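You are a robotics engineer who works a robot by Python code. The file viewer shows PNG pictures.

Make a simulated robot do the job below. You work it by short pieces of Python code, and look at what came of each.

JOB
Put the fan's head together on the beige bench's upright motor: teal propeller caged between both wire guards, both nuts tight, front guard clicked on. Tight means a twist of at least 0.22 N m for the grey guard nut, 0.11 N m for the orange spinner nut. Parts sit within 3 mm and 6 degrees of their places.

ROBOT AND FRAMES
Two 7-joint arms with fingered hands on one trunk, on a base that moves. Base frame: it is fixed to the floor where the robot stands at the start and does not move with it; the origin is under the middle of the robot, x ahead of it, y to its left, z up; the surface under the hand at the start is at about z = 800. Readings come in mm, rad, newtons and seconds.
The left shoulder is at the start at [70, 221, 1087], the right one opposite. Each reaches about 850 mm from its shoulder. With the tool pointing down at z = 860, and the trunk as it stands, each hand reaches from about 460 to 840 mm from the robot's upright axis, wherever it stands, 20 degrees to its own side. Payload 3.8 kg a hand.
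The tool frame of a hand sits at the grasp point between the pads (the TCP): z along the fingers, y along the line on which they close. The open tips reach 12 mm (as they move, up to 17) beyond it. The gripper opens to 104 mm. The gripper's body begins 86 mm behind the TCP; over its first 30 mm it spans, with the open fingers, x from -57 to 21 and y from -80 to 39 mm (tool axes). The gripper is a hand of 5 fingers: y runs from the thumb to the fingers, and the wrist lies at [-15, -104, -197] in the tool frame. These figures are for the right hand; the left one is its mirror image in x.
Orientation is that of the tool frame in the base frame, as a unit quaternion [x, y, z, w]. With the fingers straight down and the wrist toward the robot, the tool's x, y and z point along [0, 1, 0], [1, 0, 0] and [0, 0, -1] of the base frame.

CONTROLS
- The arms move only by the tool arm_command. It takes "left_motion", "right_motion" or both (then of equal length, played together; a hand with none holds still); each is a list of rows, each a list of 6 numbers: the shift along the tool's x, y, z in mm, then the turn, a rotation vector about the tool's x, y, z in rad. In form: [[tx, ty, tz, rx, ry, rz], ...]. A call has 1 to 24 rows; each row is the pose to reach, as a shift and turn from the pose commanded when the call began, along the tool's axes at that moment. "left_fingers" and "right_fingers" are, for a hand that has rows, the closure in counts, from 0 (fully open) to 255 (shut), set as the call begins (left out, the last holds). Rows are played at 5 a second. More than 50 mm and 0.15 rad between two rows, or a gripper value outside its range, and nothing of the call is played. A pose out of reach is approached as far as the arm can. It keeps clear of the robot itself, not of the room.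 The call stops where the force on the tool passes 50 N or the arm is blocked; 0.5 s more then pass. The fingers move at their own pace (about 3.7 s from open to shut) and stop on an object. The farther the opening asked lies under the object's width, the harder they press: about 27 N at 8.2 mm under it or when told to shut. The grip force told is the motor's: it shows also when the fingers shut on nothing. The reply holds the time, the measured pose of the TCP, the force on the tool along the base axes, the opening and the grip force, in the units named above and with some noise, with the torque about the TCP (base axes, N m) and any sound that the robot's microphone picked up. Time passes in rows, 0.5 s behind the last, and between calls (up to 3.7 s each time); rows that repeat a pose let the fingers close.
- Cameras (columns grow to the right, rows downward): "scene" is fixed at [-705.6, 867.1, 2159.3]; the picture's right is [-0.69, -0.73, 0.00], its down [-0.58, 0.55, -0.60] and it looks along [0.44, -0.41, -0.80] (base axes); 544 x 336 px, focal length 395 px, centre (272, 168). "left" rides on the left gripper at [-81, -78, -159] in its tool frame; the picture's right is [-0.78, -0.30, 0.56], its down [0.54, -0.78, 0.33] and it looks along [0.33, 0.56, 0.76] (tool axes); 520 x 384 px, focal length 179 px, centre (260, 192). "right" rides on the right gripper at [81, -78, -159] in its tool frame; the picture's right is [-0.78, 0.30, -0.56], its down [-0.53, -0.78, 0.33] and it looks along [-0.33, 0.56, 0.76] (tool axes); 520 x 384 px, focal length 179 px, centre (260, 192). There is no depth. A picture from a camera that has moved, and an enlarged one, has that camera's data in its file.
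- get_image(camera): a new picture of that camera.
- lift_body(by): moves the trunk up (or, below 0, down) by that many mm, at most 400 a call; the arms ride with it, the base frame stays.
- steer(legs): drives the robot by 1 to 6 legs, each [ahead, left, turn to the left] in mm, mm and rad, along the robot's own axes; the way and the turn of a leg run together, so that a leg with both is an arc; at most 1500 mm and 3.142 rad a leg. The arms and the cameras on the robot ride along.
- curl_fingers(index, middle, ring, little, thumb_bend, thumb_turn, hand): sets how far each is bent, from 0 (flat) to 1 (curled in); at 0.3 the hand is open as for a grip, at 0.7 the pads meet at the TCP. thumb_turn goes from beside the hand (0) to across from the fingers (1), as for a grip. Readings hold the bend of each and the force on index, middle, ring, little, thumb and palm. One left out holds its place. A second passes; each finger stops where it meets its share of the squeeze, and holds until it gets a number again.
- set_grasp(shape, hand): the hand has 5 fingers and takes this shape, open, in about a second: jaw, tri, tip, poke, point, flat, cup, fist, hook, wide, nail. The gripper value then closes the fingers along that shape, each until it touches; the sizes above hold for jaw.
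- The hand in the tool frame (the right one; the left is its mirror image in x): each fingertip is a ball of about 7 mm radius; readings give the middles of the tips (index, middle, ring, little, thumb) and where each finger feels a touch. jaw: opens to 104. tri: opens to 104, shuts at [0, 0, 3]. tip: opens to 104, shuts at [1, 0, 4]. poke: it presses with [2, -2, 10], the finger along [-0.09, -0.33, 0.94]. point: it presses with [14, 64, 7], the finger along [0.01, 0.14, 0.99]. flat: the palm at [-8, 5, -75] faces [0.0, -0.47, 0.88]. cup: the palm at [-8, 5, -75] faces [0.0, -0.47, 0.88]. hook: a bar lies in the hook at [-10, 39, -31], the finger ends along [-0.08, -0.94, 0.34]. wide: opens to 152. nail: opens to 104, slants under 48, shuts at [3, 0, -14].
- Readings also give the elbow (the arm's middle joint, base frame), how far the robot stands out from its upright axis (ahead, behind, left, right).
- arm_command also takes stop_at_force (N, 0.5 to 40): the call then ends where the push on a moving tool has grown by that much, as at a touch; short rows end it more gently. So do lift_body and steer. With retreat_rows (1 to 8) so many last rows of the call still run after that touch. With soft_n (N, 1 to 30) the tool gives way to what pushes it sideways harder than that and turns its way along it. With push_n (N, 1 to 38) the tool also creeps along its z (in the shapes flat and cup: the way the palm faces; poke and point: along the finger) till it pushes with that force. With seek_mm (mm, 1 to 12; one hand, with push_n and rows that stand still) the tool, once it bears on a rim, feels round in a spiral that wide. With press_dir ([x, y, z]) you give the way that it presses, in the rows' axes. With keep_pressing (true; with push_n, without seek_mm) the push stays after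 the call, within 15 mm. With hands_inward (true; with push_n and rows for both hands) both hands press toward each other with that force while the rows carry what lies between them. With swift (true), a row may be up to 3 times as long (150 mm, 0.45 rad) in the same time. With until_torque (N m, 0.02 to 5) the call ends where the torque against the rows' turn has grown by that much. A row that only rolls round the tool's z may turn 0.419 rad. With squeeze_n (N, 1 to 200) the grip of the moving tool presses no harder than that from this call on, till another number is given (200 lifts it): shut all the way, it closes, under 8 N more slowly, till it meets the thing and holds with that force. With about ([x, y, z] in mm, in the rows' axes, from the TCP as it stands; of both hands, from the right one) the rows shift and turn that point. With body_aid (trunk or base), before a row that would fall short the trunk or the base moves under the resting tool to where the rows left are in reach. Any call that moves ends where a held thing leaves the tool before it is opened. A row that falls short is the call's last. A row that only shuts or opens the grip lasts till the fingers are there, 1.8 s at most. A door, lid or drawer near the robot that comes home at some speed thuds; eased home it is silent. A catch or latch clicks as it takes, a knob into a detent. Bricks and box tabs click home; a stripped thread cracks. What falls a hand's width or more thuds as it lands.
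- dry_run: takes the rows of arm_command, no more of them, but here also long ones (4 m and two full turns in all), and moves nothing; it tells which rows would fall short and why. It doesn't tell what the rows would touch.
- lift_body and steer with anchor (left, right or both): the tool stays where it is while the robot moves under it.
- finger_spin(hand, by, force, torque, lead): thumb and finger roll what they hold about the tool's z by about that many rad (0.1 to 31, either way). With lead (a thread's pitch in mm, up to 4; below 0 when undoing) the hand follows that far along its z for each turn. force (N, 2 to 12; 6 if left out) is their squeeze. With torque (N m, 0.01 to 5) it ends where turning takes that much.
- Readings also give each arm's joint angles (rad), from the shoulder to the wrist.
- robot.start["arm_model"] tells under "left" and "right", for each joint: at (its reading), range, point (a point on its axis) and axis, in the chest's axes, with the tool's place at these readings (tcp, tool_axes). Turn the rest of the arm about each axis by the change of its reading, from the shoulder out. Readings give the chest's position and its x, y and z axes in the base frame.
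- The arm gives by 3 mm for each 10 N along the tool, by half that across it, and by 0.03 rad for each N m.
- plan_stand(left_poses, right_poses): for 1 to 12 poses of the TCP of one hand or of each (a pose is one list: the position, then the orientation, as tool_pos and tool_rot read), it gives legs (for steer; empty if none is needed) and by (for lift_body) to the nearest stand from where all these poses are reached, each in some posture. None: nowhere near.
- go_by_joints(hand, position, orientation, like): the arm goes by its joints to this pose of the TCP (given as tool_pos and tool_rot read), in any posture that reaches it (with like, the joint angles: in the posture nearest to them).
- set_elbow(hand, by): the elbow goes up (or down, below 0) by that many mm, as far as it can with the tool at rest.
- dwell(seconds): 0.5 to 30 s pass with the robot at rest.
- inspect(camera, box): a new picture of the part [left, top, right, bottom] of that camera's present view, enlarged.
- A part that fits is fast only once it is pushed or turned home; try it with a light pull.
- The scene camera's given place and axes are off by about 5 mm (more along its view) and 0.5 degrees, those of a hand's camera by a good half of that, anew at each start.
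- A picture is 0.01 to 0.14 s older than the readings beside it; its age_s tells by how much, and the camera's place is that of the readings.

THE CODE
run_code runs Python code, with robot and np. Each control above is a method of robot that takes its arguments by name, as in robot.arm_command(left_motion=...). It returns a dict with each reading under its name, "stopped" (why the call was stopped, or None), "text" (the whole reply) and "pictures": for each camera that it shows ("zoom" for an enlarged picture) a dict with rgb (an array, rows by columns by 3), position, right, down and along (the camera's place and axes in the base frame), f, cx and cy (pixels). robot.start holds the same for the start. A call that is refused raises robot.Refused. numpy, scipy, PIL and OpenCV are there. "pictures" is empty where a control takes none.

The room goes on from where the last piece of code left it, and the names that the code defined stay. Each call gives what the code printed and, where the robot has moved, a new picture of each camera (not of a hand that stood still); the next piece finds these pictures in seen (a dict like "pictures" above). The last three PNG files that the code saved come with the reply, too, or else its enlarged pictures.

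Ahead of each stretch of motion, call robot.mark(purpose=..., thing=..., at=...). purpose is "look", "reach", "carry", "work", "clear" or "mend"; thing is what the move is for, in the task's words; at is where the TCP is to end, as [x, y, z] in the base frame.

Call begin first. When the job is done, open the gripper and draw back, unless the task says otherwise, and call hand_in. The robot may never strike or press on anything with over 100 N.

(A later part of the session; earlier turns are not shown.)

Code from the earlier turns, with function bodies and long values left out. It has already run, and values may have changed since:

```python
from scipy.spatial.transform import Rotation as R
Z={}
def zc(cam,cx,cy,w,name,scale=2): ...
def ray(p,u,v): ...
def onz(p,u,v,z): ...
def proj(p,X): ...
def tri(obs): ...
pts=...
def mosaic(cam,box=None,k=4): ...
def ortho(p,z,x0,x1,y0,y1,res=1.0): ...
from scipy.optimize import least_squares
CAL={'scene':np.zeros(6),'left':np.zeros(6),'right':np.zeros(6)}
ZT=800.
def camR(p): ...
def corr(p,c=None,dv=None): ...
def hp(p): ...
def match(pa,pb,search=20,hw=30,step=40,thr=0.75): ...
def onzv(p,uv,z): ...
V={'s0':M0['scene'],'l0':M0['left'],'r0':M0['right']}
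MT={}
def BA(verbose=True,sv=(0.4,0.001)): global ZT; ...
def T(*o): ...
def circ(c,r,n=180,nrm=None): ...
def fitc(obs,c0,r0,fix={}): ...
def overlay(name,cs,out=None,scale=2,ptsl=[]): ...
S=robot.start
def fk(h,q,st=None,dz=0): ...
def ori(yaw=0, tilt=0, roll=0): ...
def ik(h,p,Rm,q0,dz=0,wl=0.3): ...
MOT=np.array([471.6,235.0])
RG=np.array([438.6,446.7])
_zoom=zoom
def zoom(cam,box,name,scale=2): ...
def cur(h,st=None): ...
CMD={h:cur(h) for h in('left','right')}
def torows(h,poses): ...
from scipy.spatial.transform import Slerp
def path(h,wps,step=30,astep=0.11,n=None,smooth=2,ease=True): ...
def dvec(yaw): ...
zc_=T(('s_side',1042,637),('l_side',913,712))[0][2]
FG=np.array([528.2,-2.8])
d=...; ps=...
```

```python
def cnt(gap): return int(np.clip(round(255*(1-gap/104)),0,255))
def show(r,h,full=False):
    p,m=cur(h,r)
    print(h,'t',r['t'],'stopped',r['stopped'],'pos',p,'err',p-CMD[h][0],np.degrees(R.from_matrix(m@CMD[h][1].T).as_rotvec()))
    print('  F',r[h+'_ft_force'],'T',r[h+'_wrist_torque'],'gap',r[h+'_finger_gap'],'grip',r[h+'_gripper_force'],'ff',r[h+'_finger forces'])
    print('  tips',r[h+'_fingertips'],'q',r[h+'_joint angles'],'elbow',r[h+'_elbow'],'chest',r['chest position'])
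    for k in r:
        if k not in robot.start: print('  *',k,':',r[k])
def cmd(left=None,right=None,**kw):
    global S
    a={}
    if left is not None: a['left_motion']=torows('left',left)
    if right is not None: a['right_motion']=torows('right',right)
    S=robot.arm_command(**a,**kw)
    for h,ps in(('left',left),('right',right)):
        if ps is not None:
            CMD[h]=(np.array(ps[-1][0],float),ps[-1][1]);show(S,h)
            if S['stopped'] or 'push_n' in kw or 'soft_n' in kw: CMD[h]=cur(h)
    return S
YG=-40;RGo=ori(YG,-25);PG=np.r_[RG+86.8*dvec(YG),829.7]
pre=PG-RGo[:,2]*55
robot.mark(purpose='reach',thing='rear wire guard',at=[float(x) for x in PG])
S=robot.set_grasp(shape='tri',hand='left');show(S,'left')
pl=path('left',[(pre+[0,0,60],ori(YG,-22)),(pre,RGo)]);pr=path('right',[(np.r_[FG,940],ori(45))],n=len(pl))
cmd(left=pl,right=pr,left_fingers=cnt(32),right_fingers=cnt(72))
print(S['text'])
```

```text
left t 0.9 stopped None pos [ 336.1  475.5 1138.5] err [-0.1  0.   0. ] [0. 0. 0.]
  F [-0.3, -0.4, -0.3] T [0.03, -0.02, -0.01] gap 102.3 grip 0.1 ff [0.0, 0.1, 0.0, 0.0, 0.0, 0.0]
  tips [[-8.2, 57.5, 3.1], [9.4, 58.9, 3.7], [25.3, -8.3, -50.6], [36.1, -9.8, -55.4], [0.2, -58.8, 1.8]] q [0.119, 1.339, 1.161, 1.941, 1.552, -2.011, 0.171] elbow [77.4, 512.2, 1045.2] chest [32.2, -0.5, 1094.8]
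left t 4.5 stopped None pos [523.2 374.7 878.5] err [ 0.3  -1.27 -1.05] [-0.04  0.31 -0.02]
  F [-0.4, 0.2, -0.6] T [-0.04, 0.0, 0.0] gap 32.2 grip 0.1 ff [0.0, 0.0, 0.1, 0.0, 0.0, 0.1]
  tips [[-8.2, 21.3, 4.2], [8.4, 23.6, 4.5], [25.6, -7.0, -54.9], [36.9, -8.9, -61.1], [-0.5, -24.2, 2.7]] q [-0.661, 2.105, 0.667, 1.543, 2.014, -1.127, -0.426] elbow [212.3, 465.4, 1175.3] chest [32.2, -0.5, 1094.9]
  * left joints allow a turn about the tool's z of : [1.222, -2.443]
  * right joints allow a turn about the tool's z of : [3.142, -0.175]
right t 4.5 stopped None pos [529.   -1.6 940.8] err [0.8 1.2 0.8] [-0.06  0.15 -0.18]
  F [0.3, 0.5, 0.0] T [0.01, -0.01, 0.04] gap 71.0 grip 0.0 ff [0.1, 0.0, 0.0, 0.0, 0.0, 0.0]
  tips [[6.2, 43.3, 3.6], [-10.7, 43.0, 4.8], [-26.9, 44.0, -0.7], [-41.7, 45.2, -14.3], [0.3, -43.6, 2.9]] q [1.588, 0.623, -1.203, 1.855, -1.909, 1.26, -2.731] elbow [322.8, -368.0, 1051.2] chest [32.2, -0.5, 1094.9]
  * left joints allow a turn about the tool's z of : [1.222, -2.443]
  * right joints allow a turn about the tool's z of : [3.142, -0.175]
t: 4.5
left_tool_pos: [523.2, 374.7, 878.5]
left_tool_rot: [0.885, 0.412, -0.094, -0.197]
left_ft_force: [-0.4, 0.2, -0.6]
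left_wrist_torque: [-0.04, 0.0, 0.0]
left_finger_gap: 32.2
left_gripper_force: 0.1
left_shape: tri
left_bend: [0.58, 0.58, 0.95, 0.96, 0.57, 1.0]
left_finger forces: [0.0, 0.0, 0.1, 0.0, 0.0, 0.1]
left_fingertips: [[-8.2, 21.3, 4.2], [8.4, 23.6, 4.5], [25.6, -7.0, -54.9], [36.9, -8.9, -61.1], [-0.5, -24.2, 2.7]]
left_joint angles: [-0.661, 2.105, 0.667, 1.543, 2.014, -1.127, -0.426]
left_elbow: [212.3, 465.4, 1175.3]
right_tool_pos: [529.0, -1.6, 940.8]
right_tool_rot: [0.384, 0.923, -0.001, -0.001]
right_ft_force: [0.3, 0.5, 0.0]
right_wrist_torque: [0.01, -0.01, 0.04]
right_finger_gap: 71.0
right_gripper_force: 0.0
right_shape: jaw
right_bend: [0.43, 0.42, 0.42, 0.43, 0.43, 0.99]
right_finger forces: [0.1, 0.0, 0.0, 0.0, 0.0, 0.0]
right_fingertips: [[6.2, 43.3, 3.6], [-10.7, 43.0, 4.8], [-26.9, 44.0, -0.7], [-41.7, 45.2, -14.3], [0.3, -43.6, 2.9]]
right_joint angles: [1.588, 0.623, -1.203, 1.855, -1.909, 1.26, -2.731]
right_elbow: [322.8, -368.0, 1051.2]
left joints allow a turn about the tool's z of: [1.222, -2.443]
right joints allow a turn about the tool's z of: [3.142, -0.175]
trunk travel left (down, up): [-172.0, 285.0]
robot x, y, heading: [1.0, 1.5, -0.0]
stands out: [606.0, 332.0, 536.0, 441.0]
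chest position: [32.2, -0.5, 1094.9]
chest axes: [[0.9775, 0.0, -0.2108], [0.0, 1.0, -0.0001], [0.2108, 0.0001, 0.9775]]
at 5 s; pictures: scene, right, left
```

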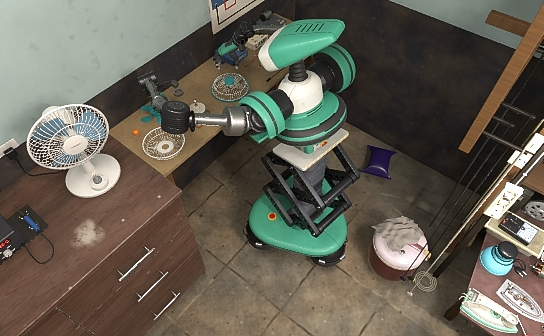

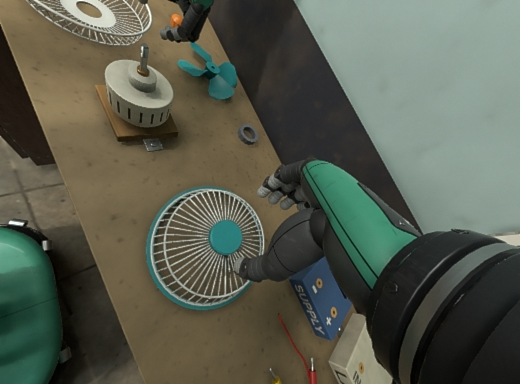

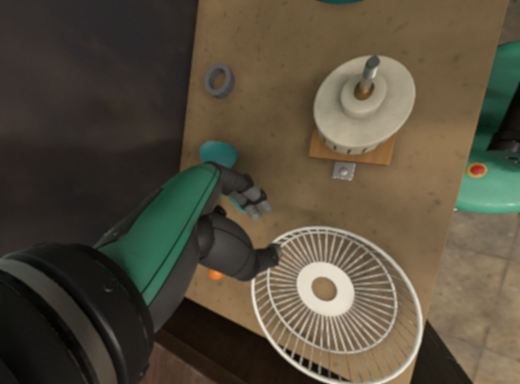

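```python
def addview(name,cam,others,k=3):
    V[name]=mosaic(cam,None,k)
    for o in others:
        m=match(V[name],V[o],24)
        if len(m)>3:
            med=np.median(m[:,4:],0);m=m[np.linalg.norm(m[:,4:]-med,axis=1)<5];MT[name,o]=m;print(name,o,len(m),med)
addview('l1','left',['l0','r0','s0']);addview('r1','right',['l0','r0','s0','l1'])
BA()
for k in Z: Z[k]['view']=k[0]+'0'
_corr=corr
def corr(p,c=None,dv=None):
    if dv is None and 'view' in p: dv=V[p['view']].get('dv')
    return _corr(p,c,dv)
def look(cam,X,wmm,name,view=None,scale=2):
    p=robot.get_image(camera=cam)['pictures'][cam];p['cam']=cam;q=corr(p)
    u,v=proj(q,X);w=wmm*p['f']/((np.array(X)-q['position'])@q['along'])
    z=zc(cam,float(u),float(v),float(min(w,520)),name,scale)
    if view: 
        z['view']=view
        for k in('position','right','down','along'): z[k]=V[view][k]
    return z
for k in['shaft','prop','nut','rearhole','cap']: print(k,*T(*pts[k]))
sh=T(*pts['shaft'])[0];MOT=sh[:2];RG=T(*pts['rearhole'])[0][:2]
def motorc(): return [np.r_[MOT,ZT+70,40],np.r_[MOT,ZT+87,16],np.r_[MOT,ZT+91,7],np.r_[MOT,ZT+125,4]]
look('right',np.r_[MOT,895],130,'r1_motor','r1');look('left',np.r_[MOT,895],130,'l1_motor','l1');look('left',np.r_[RG,820],330,'l1_rear','l1')
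overlay('r1_motor',motorc());overlay('l1_motor',motorc());overlay('l1_rear',[np.r_[RG,ZT+3,16.5],np.r_[RG,ZT+36,90]],ptsl=[cur('left')[0]+cur('left')[1]@t for t in S['left_fingertips']])
```

```text
l1 l0 78 [-0.59  0.04]
l1 r0 54 [-0.72  0.09]
l1 s0 60 [-0.62  0.15]
r1 l0 84 [2.57 3.6 ]
r1 r0 72 [2.57 3.55]
r1 s0 84 [2.28 3.44]
r1 l1 73 [3.06 3.63]
scene [0.13 0.69 1.76] [-0.7  -0.22  0.32] sd [2.54 1.43 2.82] [0.01 0.06 0.08]
left [-2.65 -4.1   3.  ] [-0.14  0.01 -0.03] sd [0.81 0.73 1.53] [0.06 0.05 0.09]
right [ 2.65  1.17 -2.42] [ 0.02 -0.13  0.18] sd [1.02 0.6  1.25] [0.07 0.06 0.09]
ZT 801.2406020414505 1.5661265114945166
{('l0', 'r0'): (112, 0.14), ('l0', 's0'): (161, 0.19), ('r0', 's0'): (105, 0.2), ('l1', 'l0'): (78, 0.13), ('l1', 'r0'): (54, 0.11), ('l1', 's0'): (60, 0.13), ('r1', 'l0'): (84, 0.15), ('r1', 'r0'): (72, 0.13), ('r1', 's0'): (84, 0.13), ('r1', 'l1'): (73, 0.12)}
s0 [-0.  0. -0.] [ 0. -0. -0.]
l0 [-0.16 -0.2   0.26] [-0.02  0.01  0.  ]
r0 [-0.31 -0.06 -0.32] [-0.02  0.05 -0.02]
l1 [ 0.26  0.06 -0.31] [ 0.02 -0.02 -0.01]
r1 [0.21 0.2  0.36] [ 0.06 -0.02  0.02]
shaft [473.49 233.5  926.27] [0. 0.]
prop [642.35 366.4  823.6 ] [0.1 0.1 0.1]
nut [682.66 200.81 815.85] [0.1 0.1 0.1]
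rearhole [440.93 445.66 803.89] [0. 0.]
cap [528.26  -4.36 860.24] [0.1 0.1]
at 5 s; pictures: ov_r1_motor.png, ov_l1_motor.png, ov_l1_rear.png
```

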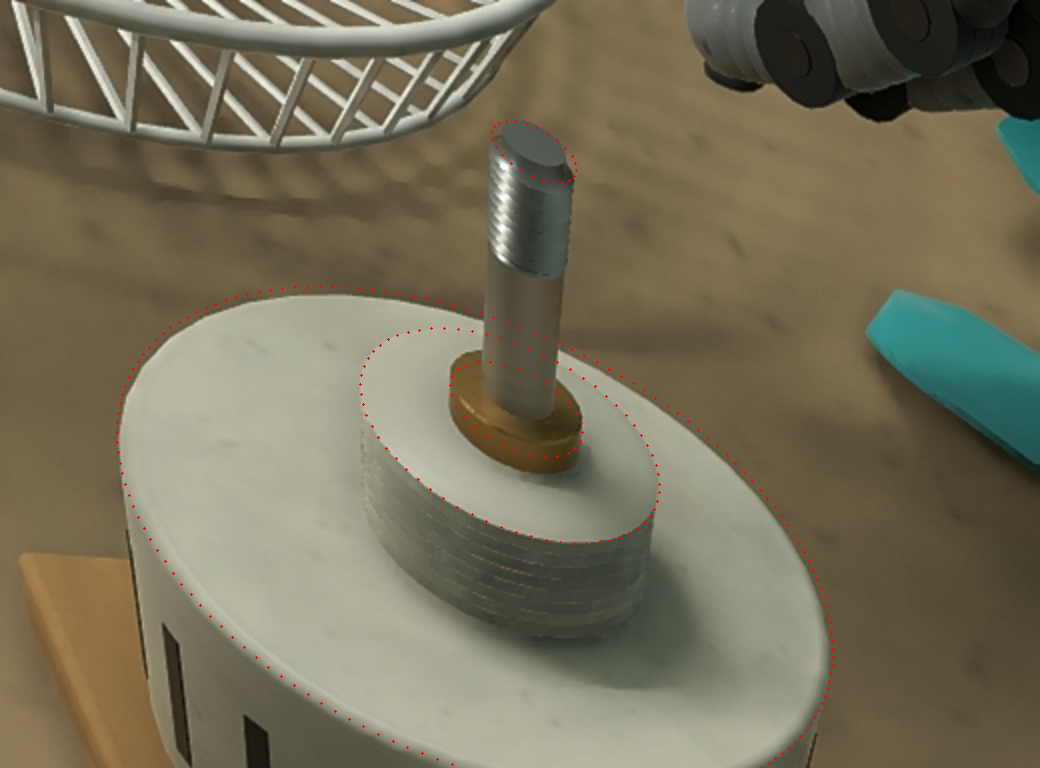

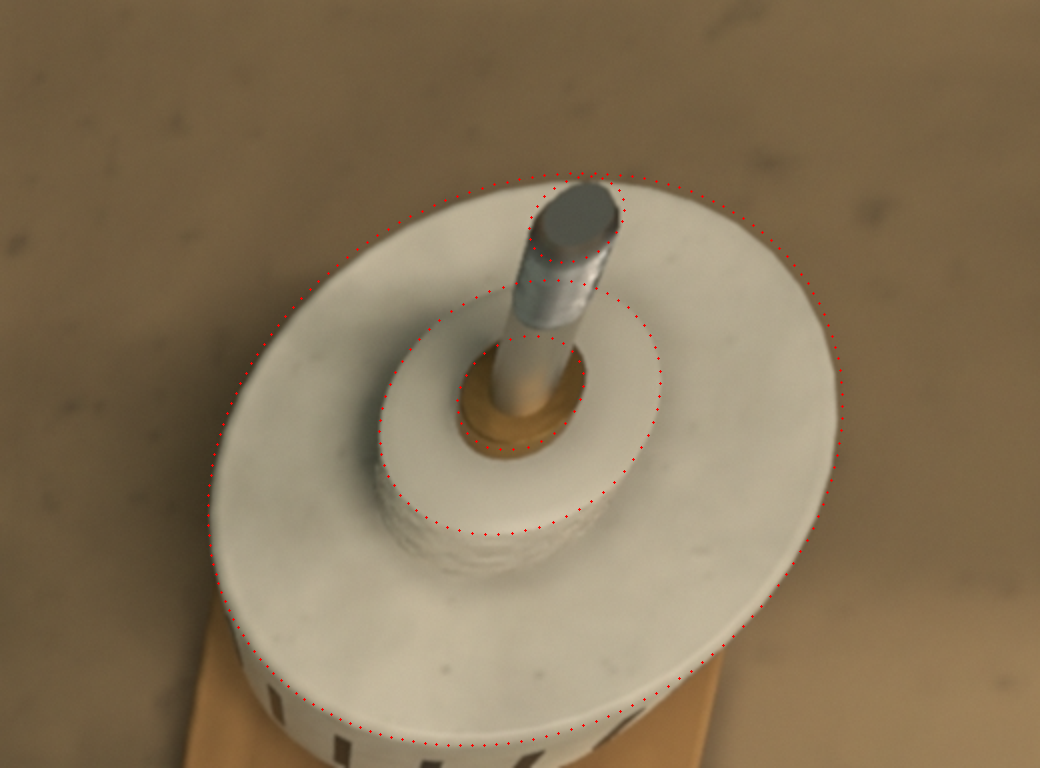

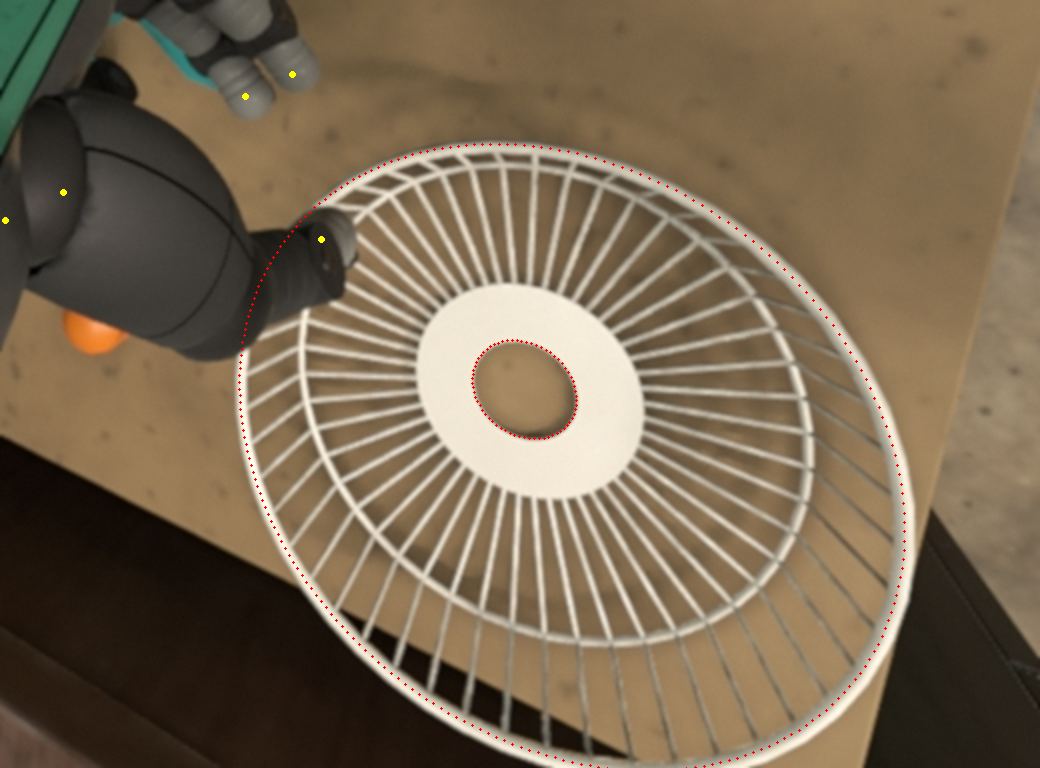

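```python
def sync(h): CMD[h]=cur(h)
def hold(h,n=1): return [CMD[h]]*n
PG=np.r_[RG+86.5*dvec(YG),ZT+28]
robot.mark(purpose='reach',thing='rear wire guard',at=[float(x) for x in PG])
sync('left')
cmd(left=path('left',[(PG,RGo)],step=12))
cmd(left=hold('left',2),left_fingers=255,squeeze_n=22)
```

```text
left t 6.1 stopped None pos [507.9 389.4 831. ] err [ 0.71 -0.66  1.76] [-0.18 -0.52 -0.06]
  F [-0.6, -0.3, 0.5] T [-0.02, 0.0, 0.0] gap 32.2 grip 0.0 ff [0.1, 0.1, 0.1, 0.2, 0.1, 0.1]
  tips [[-8.2, 21.3, 4.2], [8.4, 23.6, 4.5], [25.6, -7.0, -54.9], [36.9, -8.9, -61.1], [-0.5, -24.2, 2.7]] q [-0.707, 2.037, 0.616, 1.593, 1.951, -1.025, -0.44] elbow [201.4, 472.1, 1155.9] chest [32.3, -0.4, 1094.8]
  * left joints allow a turn about the tool's z of : [1.222, -2.618]
left t 8.5 stopped None pos [508.1 389.2 831.3] err [ 0.91 -0.86  2.06] [-0.18 -0.52 -0.06]
  F [-0.7, -0.5, 0.5] T [-0.08, -0.03, -0.01] gap 0.0 grip 21.7 ff [10.8, 7.3, 0.1, 0.0, 18.6, 0.1]
  tips [[-4.8, 3.2, 4.0], [11.2, 2.3, 2.7], [24.3, -6.6, -61.9], [35.6, -7.7, -68.0], [-0.2, -7.9, 2.0]] q [-0.707, 2.037, 0.616, 1.592, 1.951, -1.025, -0.44] elbow [201.4, 472.1, 1155.9] chest [32.4, -0.5, 1094.8]
  * left_mean force : [0.13, 0.08, 0.02]
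  * left_touch : [[-4.5, -1.3, 3.9], [9.3, -2.4, 3.5], None, None, [-0.1, -3.0, 2.9]]
  * right_mean force : [0.05, 0.08, -0.02]
  * left joints allow a turn about the tool's z of : [1.222, -2.618]
at 9 s; pictures: scene, left
```

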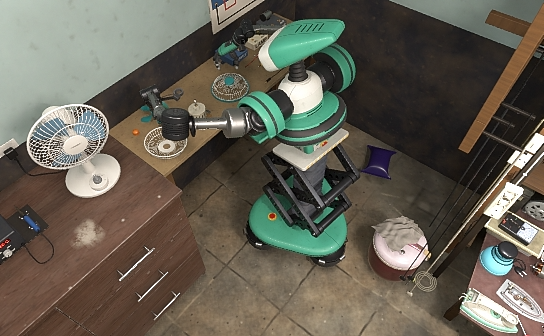

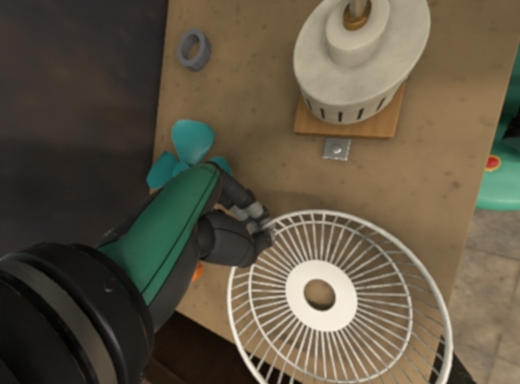

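```python
from scipy.ndimage import map_coordinates, gaussian_filter
def body(x,r,h,n=120):
    a=np.linspace(0,2*np.pi,n,endpoint=False)
    P=np.stack([r*np.cos(a),r*np.sin(a),0*a+h],1)
    return P@R.from_rotvec([-x[4],x[3],0]).as_matrix().T+x[:3]
def fitbody(x0,feats,searches=(10,6,3,2),prior=None,verbose=True):
    # feats: (view, r, h, kind[, angle mask]) kind: 'ridge' bright wire, +1 brighter outside, -1 darker outside, 0 any edge
    x=np.array(x0,float)
    for sr in searches:
        ob=[]
        for ft in feats:
            name,r,h,kind=ft[:4]
            p=corr(Z[name]);img=p['rgb'].astype(float)
            uv=proj(p,body(x,r,h));tg=np.roll(uv,-1,0)-np.roll(uv,1,0);nr=np.stack([tg[:,1],-tg[:,0]],1);nr/=np.linalg.norm(nr,axis=1,keepdims=True)
            nr*=np.sign(((uv-uv.mean(0))*nr).sum(1))[:,None]
            t=np.arange(-sr-4,sr+4.01,0.25);Q=uv[:,None]+nr[:,None]*t[None,:,None]-0.5
            pr=np.stack([map_coordinates(gaussian_filter(img[...,c],0.7),[Q[...,1],Q[...,0]],order=1) for c in range(3)],-1)
            if kind=='ridge': sc=-gaussian_filter(pr[...,2],(0,9),order=(0,2))
            elif kind==0: sc=np.linalg.norm(gaussian_filter(pr,(0,3,0),order=(0,1,0)),axis=2)
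            else: sc=kind*gaussian_filter(pr.mean(2),(0,3),order=(0,1))
            sc[:,np.abs(t)>sr]=-1e9;i=sc.argmax(1);best=sc.max(1)
            ok=(uv[:,0]>6)&(uv[:,0]<img.shape[1]-6)&(uv[:,1]>6)&(uv[:,1]<img.shape[0]-6)&(np.abs(t[i])<sr-0.1)
            if len(ft)>4:
                an=np.arange(120)*3;mk=np.zeros(120,bool)
                for a0,a1 in ft[4]: mk|=((an-a0)%360)<=(a1-a0)
                ok&=mk
            if ok.sum()<3: continue
            ok&=best>0.3*np.median(best[ok])
            ob.append((p,r,h,ok,uv+nr*t[i][:,None],nr))
        def f(y):
            o=[((proj(p,body(y,r,h))-m)*nr).sum(1)[ok] for p,r,h,ok,m,nr in ob]
            o=[np.sign(e)*np.sqrt(np.log1p((e/0.6)**2)) for e in o]
            if prior is not None: o.append((y-np.array(x0))/np.array(prior))
            return np.concatenate(o)
        s=least_squares(f,x,x_scale=[1,1,1,.02,.02]);x=s.x
    if verbose: print('pose',x[:3],'tilt deg',np.degrees(x[3:]),'n/res',[(int(ok.sum()),round(float(np.median(((proj(p,body(x,r,h))-m)*nr).sum(1)[ok])),2)) for p,r,h,ok,m,nr in ob])
    return x
def bc(x,lst):
    n=R.from_rotvec([-x[4],x[3],0]).as_matrix()[:,2]
    return [np.r_[x[:3]+n*h,r,x[3:5]] for r,h in lst]
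def rearf(n): return [(n,90,36,'ridge'),(n,78,9,'ridge'),(n,36,3,-1),(n,16.5,3,1)]
REAR=[(90,36),(78,9),(36,3),(16.5,3)]
x1=fitbody(np.r_[RG,ZT,0,0],rearf('l1_rear'))
fitbody(np.r_[RG,ZT,0,0],rearf('l_rear'))
look('left',np.r_[RG,820],330,'l2_rear');look('left',PG,70,'l2_pinch');look('right',PG,130,'r2_pinch','r1')
x2=fitbody(np.r_[RG,ZT,0,0],rearf('l2_rear'));overlay('l2_rear',bc(x2,REAR))
```

```text
pose [440.61 445.97 801.24] tilt deg [-0.42  0.49] n/res [(81, 0.03), (109, 0.23), (120, -0.29), (120, 0.23)]
pose [441.26 446.25 799.42] tilt deg [-0.57 -0.33] n/res [(120, -0.01), (109, 0.26), (115, -0.26), (120, 0.02)]
pose [435.46 443.68 804.57] tilt deg [-1.9  -5.99] n/res [(62, -0.04), (99, 0.22), (120, -0.5), (120, 0.47)]
at 9 s; pictures: l2_pinch.png, r2_pinch.png, ov_l2_rear.png
```

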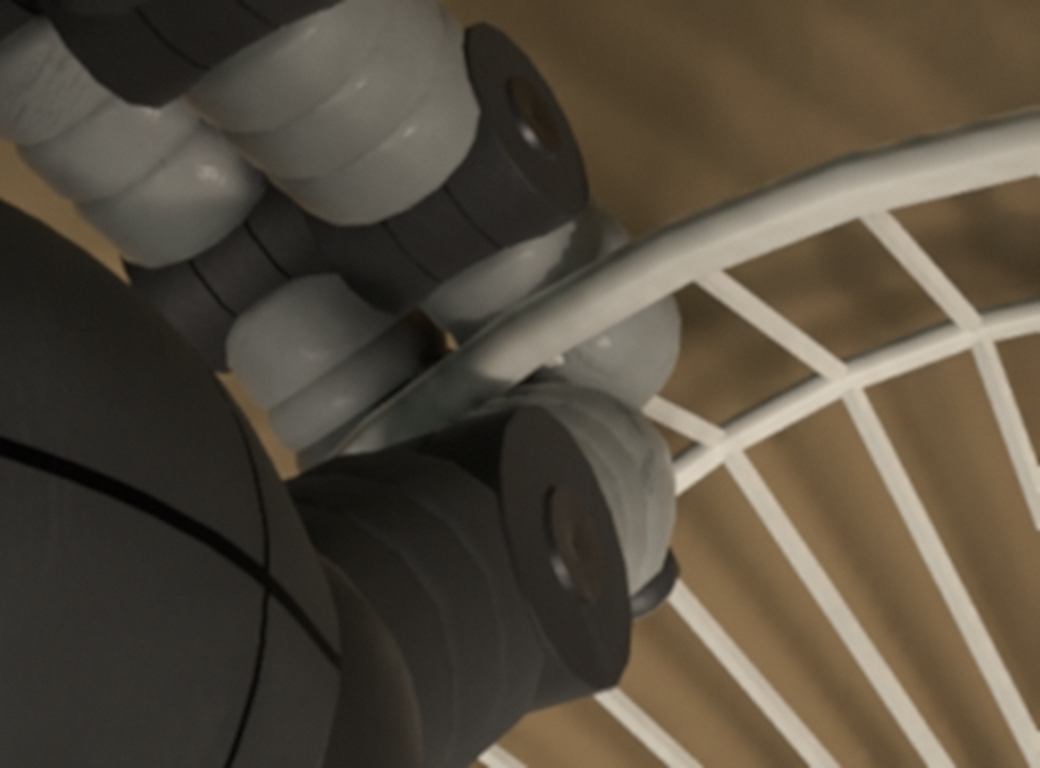

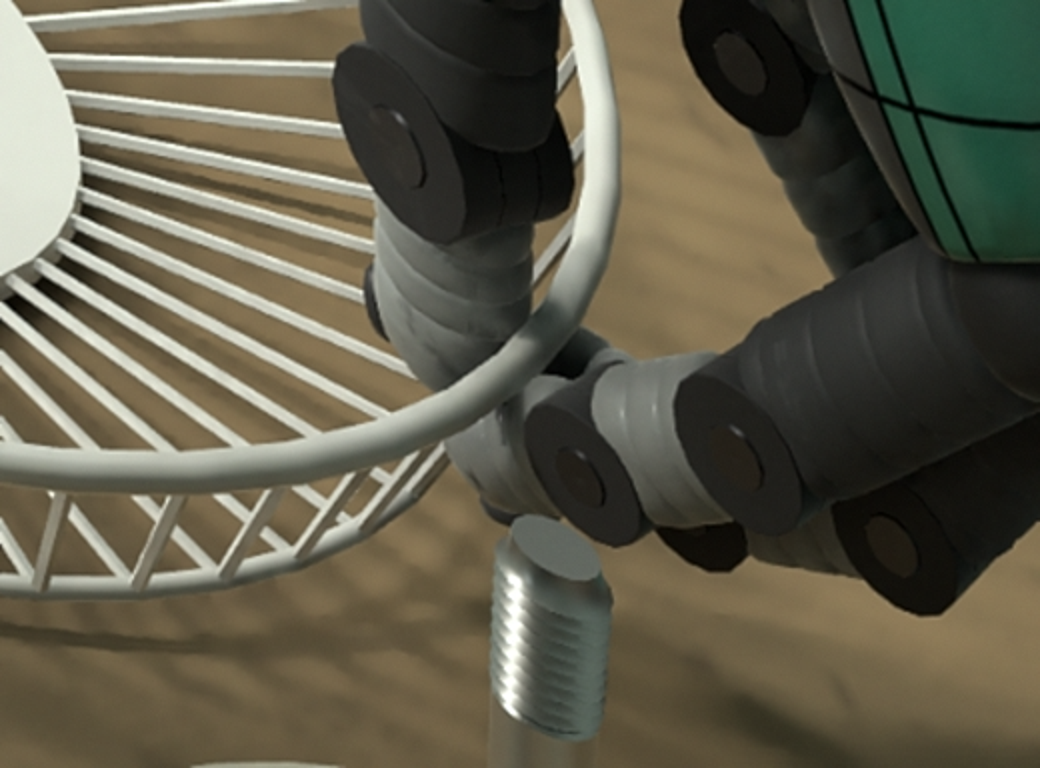

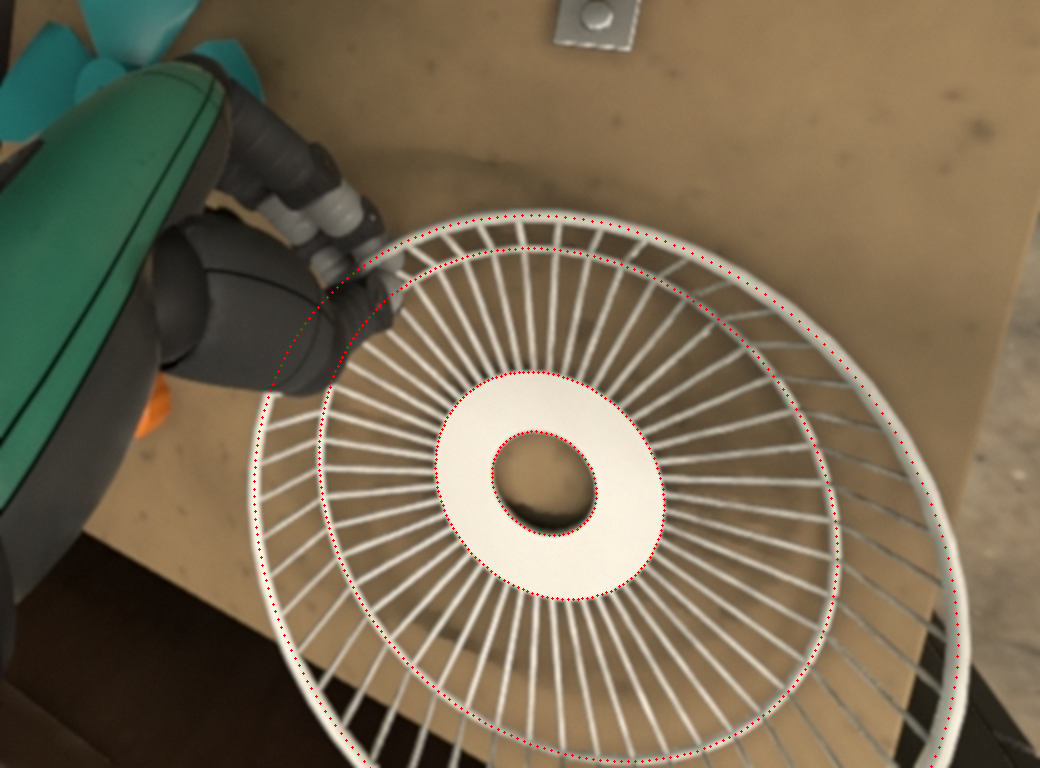

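```python
sync('left');p0,r0=CMD['left']
robot.mark(purpose='carry',thing='rear wire guard',at=[float(MOT[0]+70),float(MOT[1]-55),900.])
cmd(left=path('left',[(p0+[0,0,50],r0),(p0+[8,-40,150],r0)],step=16))
xg=x2.copy();xg[:3]+=cur('left')[0]-p0
look('left',xg[:3]+[0,0,20],340,'l3_rear')
x3=fitbody(xg,rearf('l3_rear'),searches=(25,15,10,6,3,2));overlay('l3_rear',bc(x3,REAR))
```

```text
left t 11.4 stopped None pos [516.8 349.7 979.2] err [ 0.7  0.5 -2.1] [0.28 0.25 0.04]
  F [-0.3, -0.1, -0.3] T [-0.06, -0.07, -0.01] gap 0.0 grip 21.8 ff [10.7, 9.9, 0.0, 0.1, 20.1, 0.1]
  tips [[-8.4, 1.7, 3.7], [9.2, 2.3, 3.5], [25.5, -4.0, -67.0], [37.6, -6.6, -70.5], [-0.2, -7.9, 2.0]] q [-0.48, 2.143, 0.719, 1.559, 2.072, -1.319, -0.356] elbow [199.2, 454.0, 1209.1] chest [32.4, -0.5, 1094.8]
  * left_touch : [[-7.7, -2.3, 4.6], [7.0, -1.6, 3.9], None, None, [-1.0, -3.3, 1.7]]
  * left joints allow a turn about the tool's z of : [1.222, -2.094]
pose [445.98 401.96 944.64] tilt deg [-4.83  1.91] n/res [(71, -0.03), (106, 0.25), (120, -0.27), (120, -0.0)]
at 11 s; pictures: scene, left, l3_rear.png, ov_l3_rear.png
```

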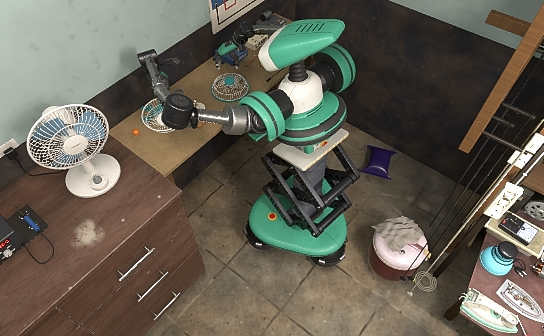

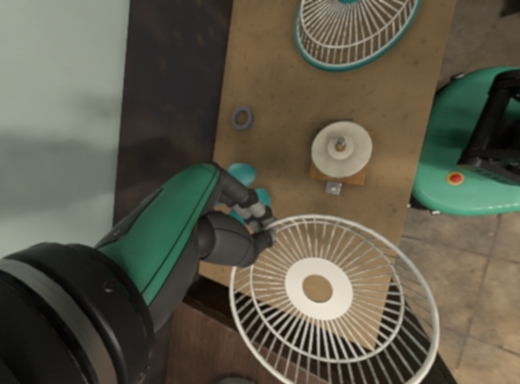

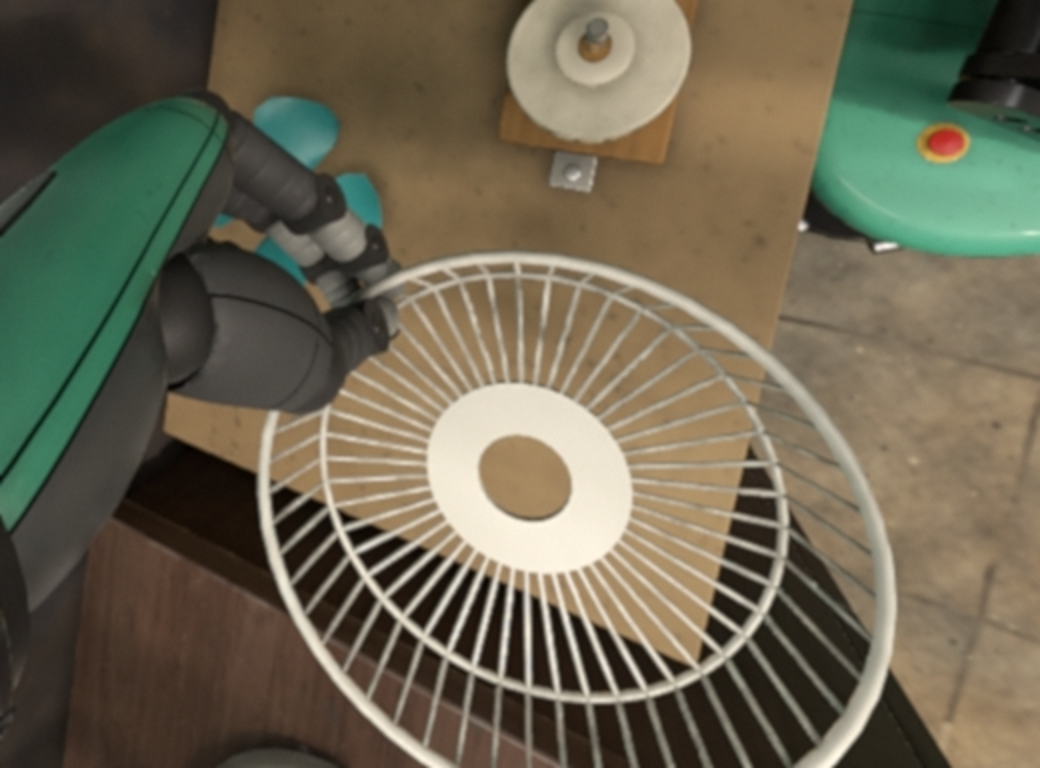

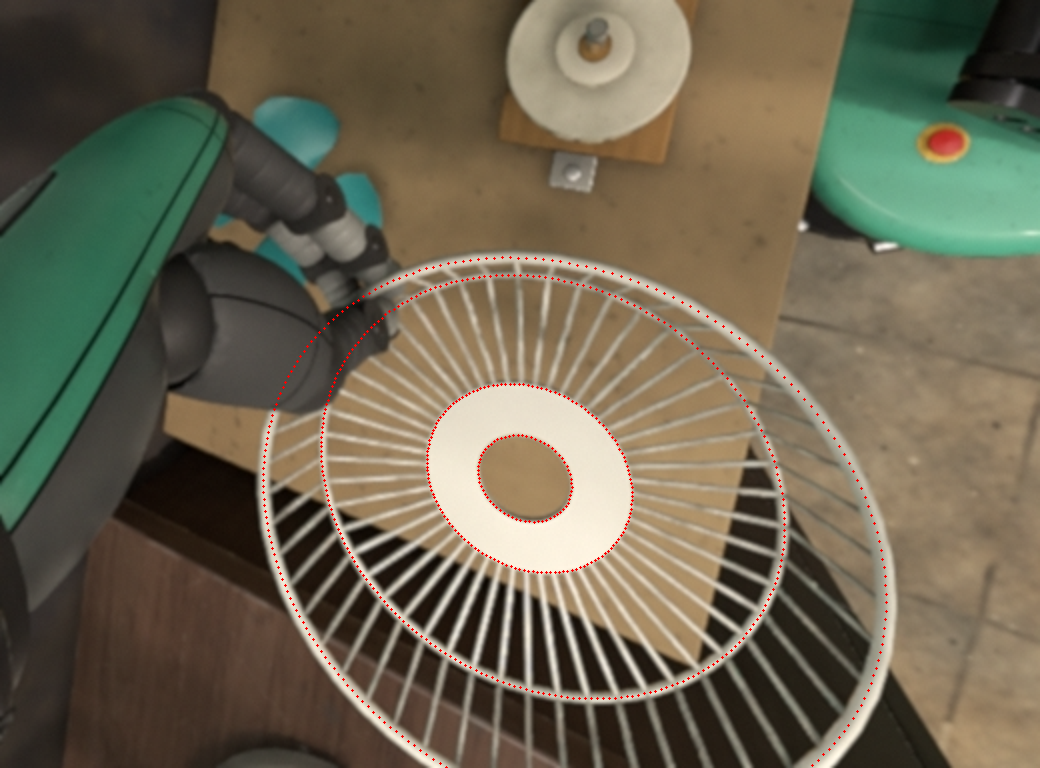

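```python
def place_pose(h,x,target,dyaw=0,level=1.0):
    p,r=cur(h)
    dR=R.from_euler('z',dyaw,degrees=True).as_matrix()@R.from_rotvec(level*np.array([x[4],-x[3],0])).as_matrix()
    return np.array(target,float)+dR@(p-x[:3]),dR@r
addview('l3','left',['l0','r0','s0','r1'])
sync('left')
a=place_pose('left',x3,np.r_[MOT+[0,25],948]);b=place_pose('left',x3,np.r_[MOT,941]);c=place_pose('left',x3,np.r_[MOT,897])
robot.mark(purpose='carry',thing='rear wire guard',at=[float(v) for v in c[0]-[0,0,26]])
cmd(left=path('left',[a,b,c],step=14))
xg=np.r_[MOT,897,0,0]
look('left',xg[:3]+[0,0,20],340,'l4_rear');look('right',xg[:3]+[0,0,15],330,'r4_rear','r1')
x4=fitbody(xg,rearf('l4_rear'),searches=(15,10,6,3,2))
x4=fitbody(x4,rearf('l4_rear')+rearf('r4_rear')[:2],searches=(4,3,2))
overlay('l4_rear',bc(x4,REAR)+motorc()[1:]);overlay('r4_rear',bc(x4,REAR)+motorc()[1:]);print(MOT)
```

```text
l3 l0 117 [ 1.54 -0.79]
l3 r0 91 [ 1.63 -0.8 ]
l3 s0 89 [ 1.55 -0.8 ]
l3 r1 80 [ 1.39 -0.72]
left t 15.7 stopped None pos [547.1 181.1 923.6] err [ 0.21  0.88 -0.12] [-0.07 -0.16 -0.14]
  F [0.7, -0.7, -1.6] T [-0.02, -0.05, 0.0] gap 0.0 grip 22.4 ff [9.8, 11.2, 0.0, 0.1, 20.3, 0.0]
  tips [[-11.5, 1.3, 2.5], [7.9, 3.7, 4.8], [25.5, -4.0, -67.0], [37.6, -6.6, -70.5], [-0.2, -7.9, 2.0]] q [-0.841, 2.501, 1.0, 1.482, 2.033, -1.255, -0.023] elbow [295.4, 374.8, 1197.8] chest [31.9, -1.0, 1094.8]
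  * left_touch : [[-9.1, -2.8, 3.1], [8.0, -0.8, 4.1], None, None, [-1.2, -4.1, 1.4]]
  * left joints allow a turn about the tool's z of : [0.698, -1.047]
pose [478.01 236.39 896.2 ] tilt deg [1.87 3.45] n/res [(73, -0.0), (91, 0.28), (120, -0.25), (118, 0.01)]
pose [477.64 237.11 894.88] tilt deg [1.59 3.01] n/res [(63, -0.47), (92, -0.11), (119, -0.47), (118, 0.04), (64, 0.51), (57, 0.84)]
[473.49 233.5 ]
at 16 s; pictures: scene, left, r4_rear.png, ov_l4_rear.png, ov_r4_rear.png
```

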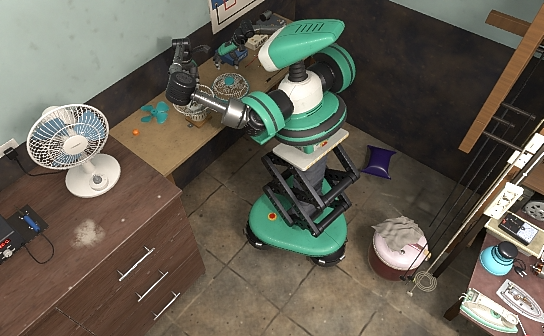

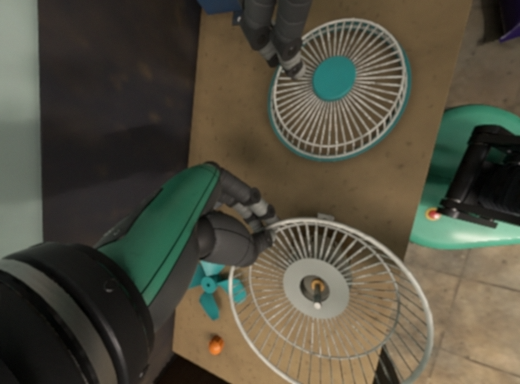

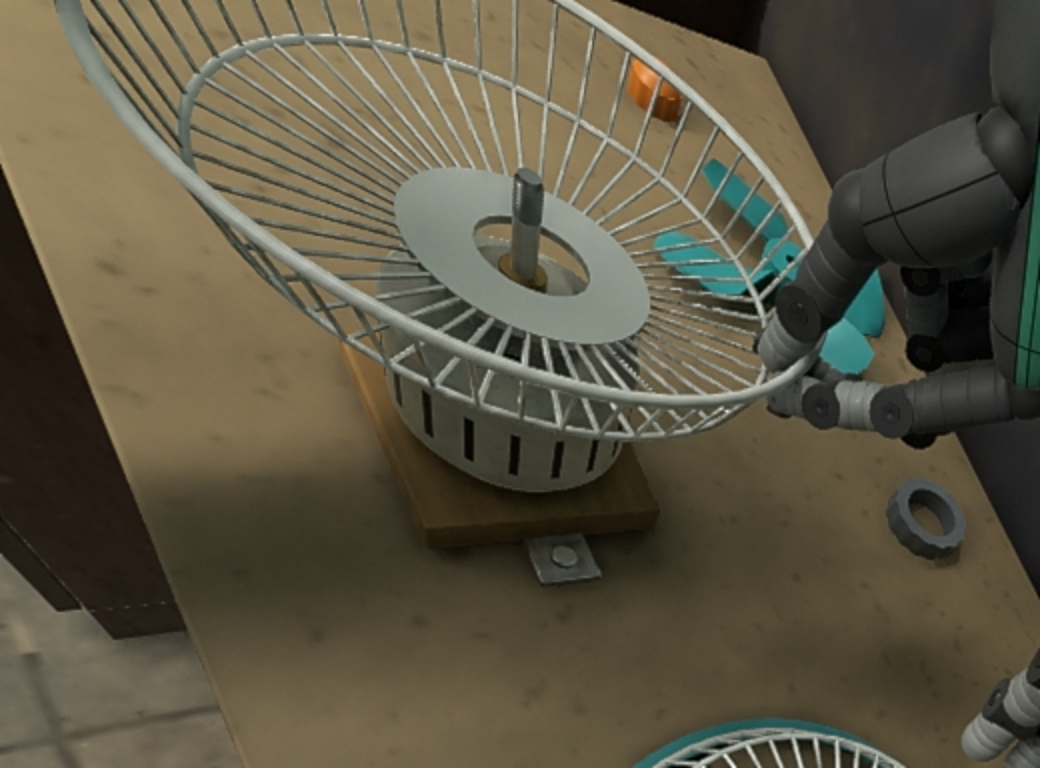

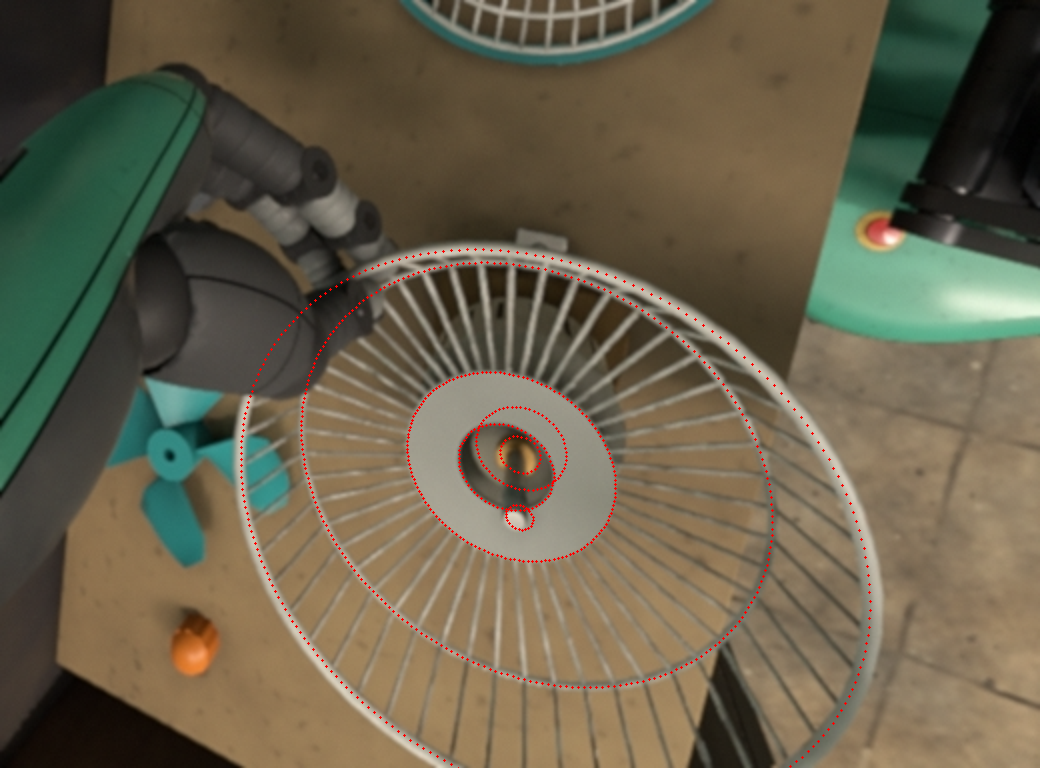

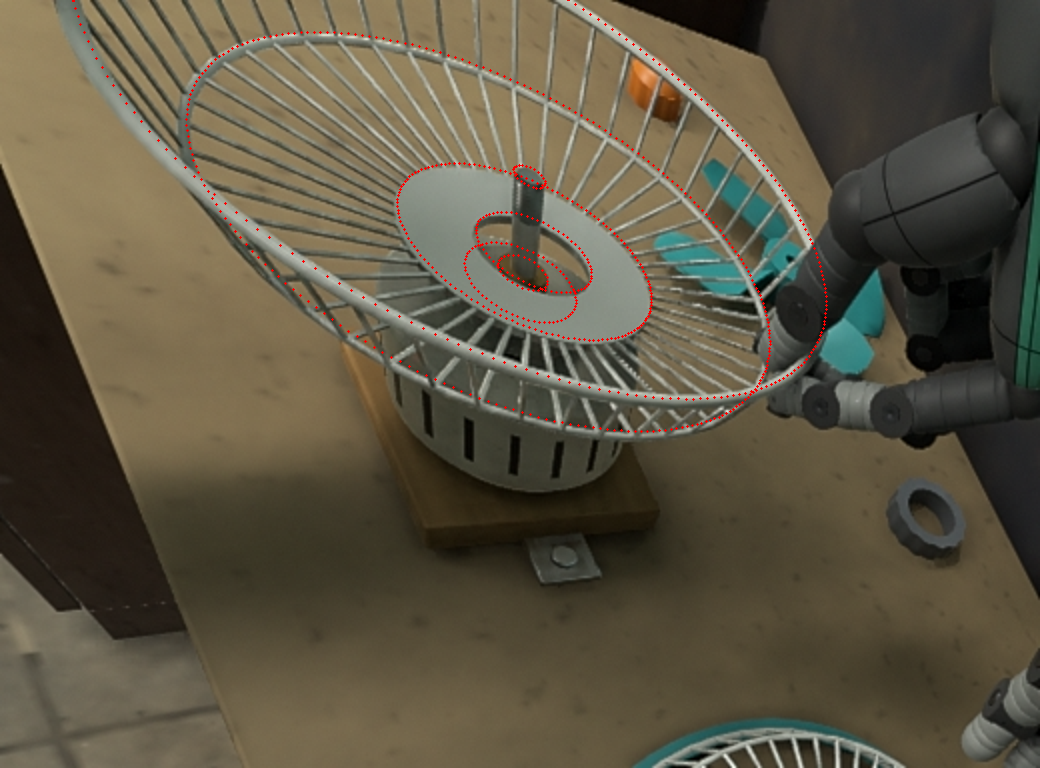

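```python
LV={}
REF=['l0','r0','s0']
_hp=hp;_hc={}
def hp(p):
    key=(id(p),round(ZT,3),tuple(np.round(CAL[p['cam']],5)),tuple(np.round(p.get('dv',np.zeros(6)),5)))
    if key not in _hc:
        if len(_hc)>12: _hc.clear()
        _hc[key]=(p,_hp(p))
    return _hc[key][1]
def register(cam,k=3):
    p=mosaic(cam,None,k);uv=[];W=[]
    for o in REF:
        m=match(p,V[o],16,step=30)
        if len(m): uv.append(m[:,:2]);W.append(onzv(corr(V[o]),m[:,2:4],ZT))
    uv=np.vstack(uv);W=np.vstack(W)
    def f(d):
        e=(onzv(_corr(p,None,d),uv,ZT)-W)[:,:2]/0.3;n=np.linalg.norm(e,axis=1,keepdims=True)+1e-9
        return np.r_[(e/n*np.sqrt(np.log1p(n**2))).ravel(),d/np.r_[[1.]*3,[0.003]*3]]
    d0=np.zeros(6);d0[:2]=np.median((W-onzv(_corr(p),uv,ZT))[:,:2],0)
    d=least_squares(f,d0,x_scale=[1,1,1,.003,.003,.003]).x;p['dv']=d;LV[cam]=p
    print('reg',cam,len(uv),d[:3],np.degrees(d[3:]),'res',round(float(np.median(np.linalg.norm((onzv(_corr(p),uv,ZT)-W),axis=1))),2))
def lk(cam,X,wmm,name,scale=2):
    z=look(cam,X,wmm,name,None,scale)
    if cam!='scene':
        for k in('position','right','down','along','dv'): z[k]=LV[cam][k]
    return z
register('left');register('right')
lk('left',x4[:3]+[0,0,20],340,'l4_rear');lk('right',x4[:3]+[0,0,15],330,'r4_rear')
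lk('left',x4[:3]+[0,0,10],110,'l4_c');lk('right',x4[:3]+[0,0,10],110,'r4_c')
x4=fitbody(x4,rearf('l4_rear')[:2]+rearf('r4_rear')[:2]+rearf('l4_c')[2:]+[('r4_c',36,3,-1)],searches=(8,4,3,2))
overlay('l4_c',bc(x4,REAR)+motorc()[1:]);overlay('r4_c',bc(x4,REAR)+motorc()[1:]);print(MOT)
```

```text
reg left 354 [-1.72 -0.06 -0.97] [-0.09 -0.05 -0.02] res 0.14
reg right 254 [-1.1   0.47 -1.37] [0.03 0.09 0.08] res 0.15
pose [476.6  235.79 895.25] tilt deg [1.85 3.37] n/res [(73, 0.25), (89, 0.5), (59, 0.76), (104, 0.26), (108, 0.01), (112, -0.5), (105, -0.23)]
[473.49 233.5 ]
at 16 s; pictures: r4_c.png, ov_l4_c.png, ov_r4_c.png
```

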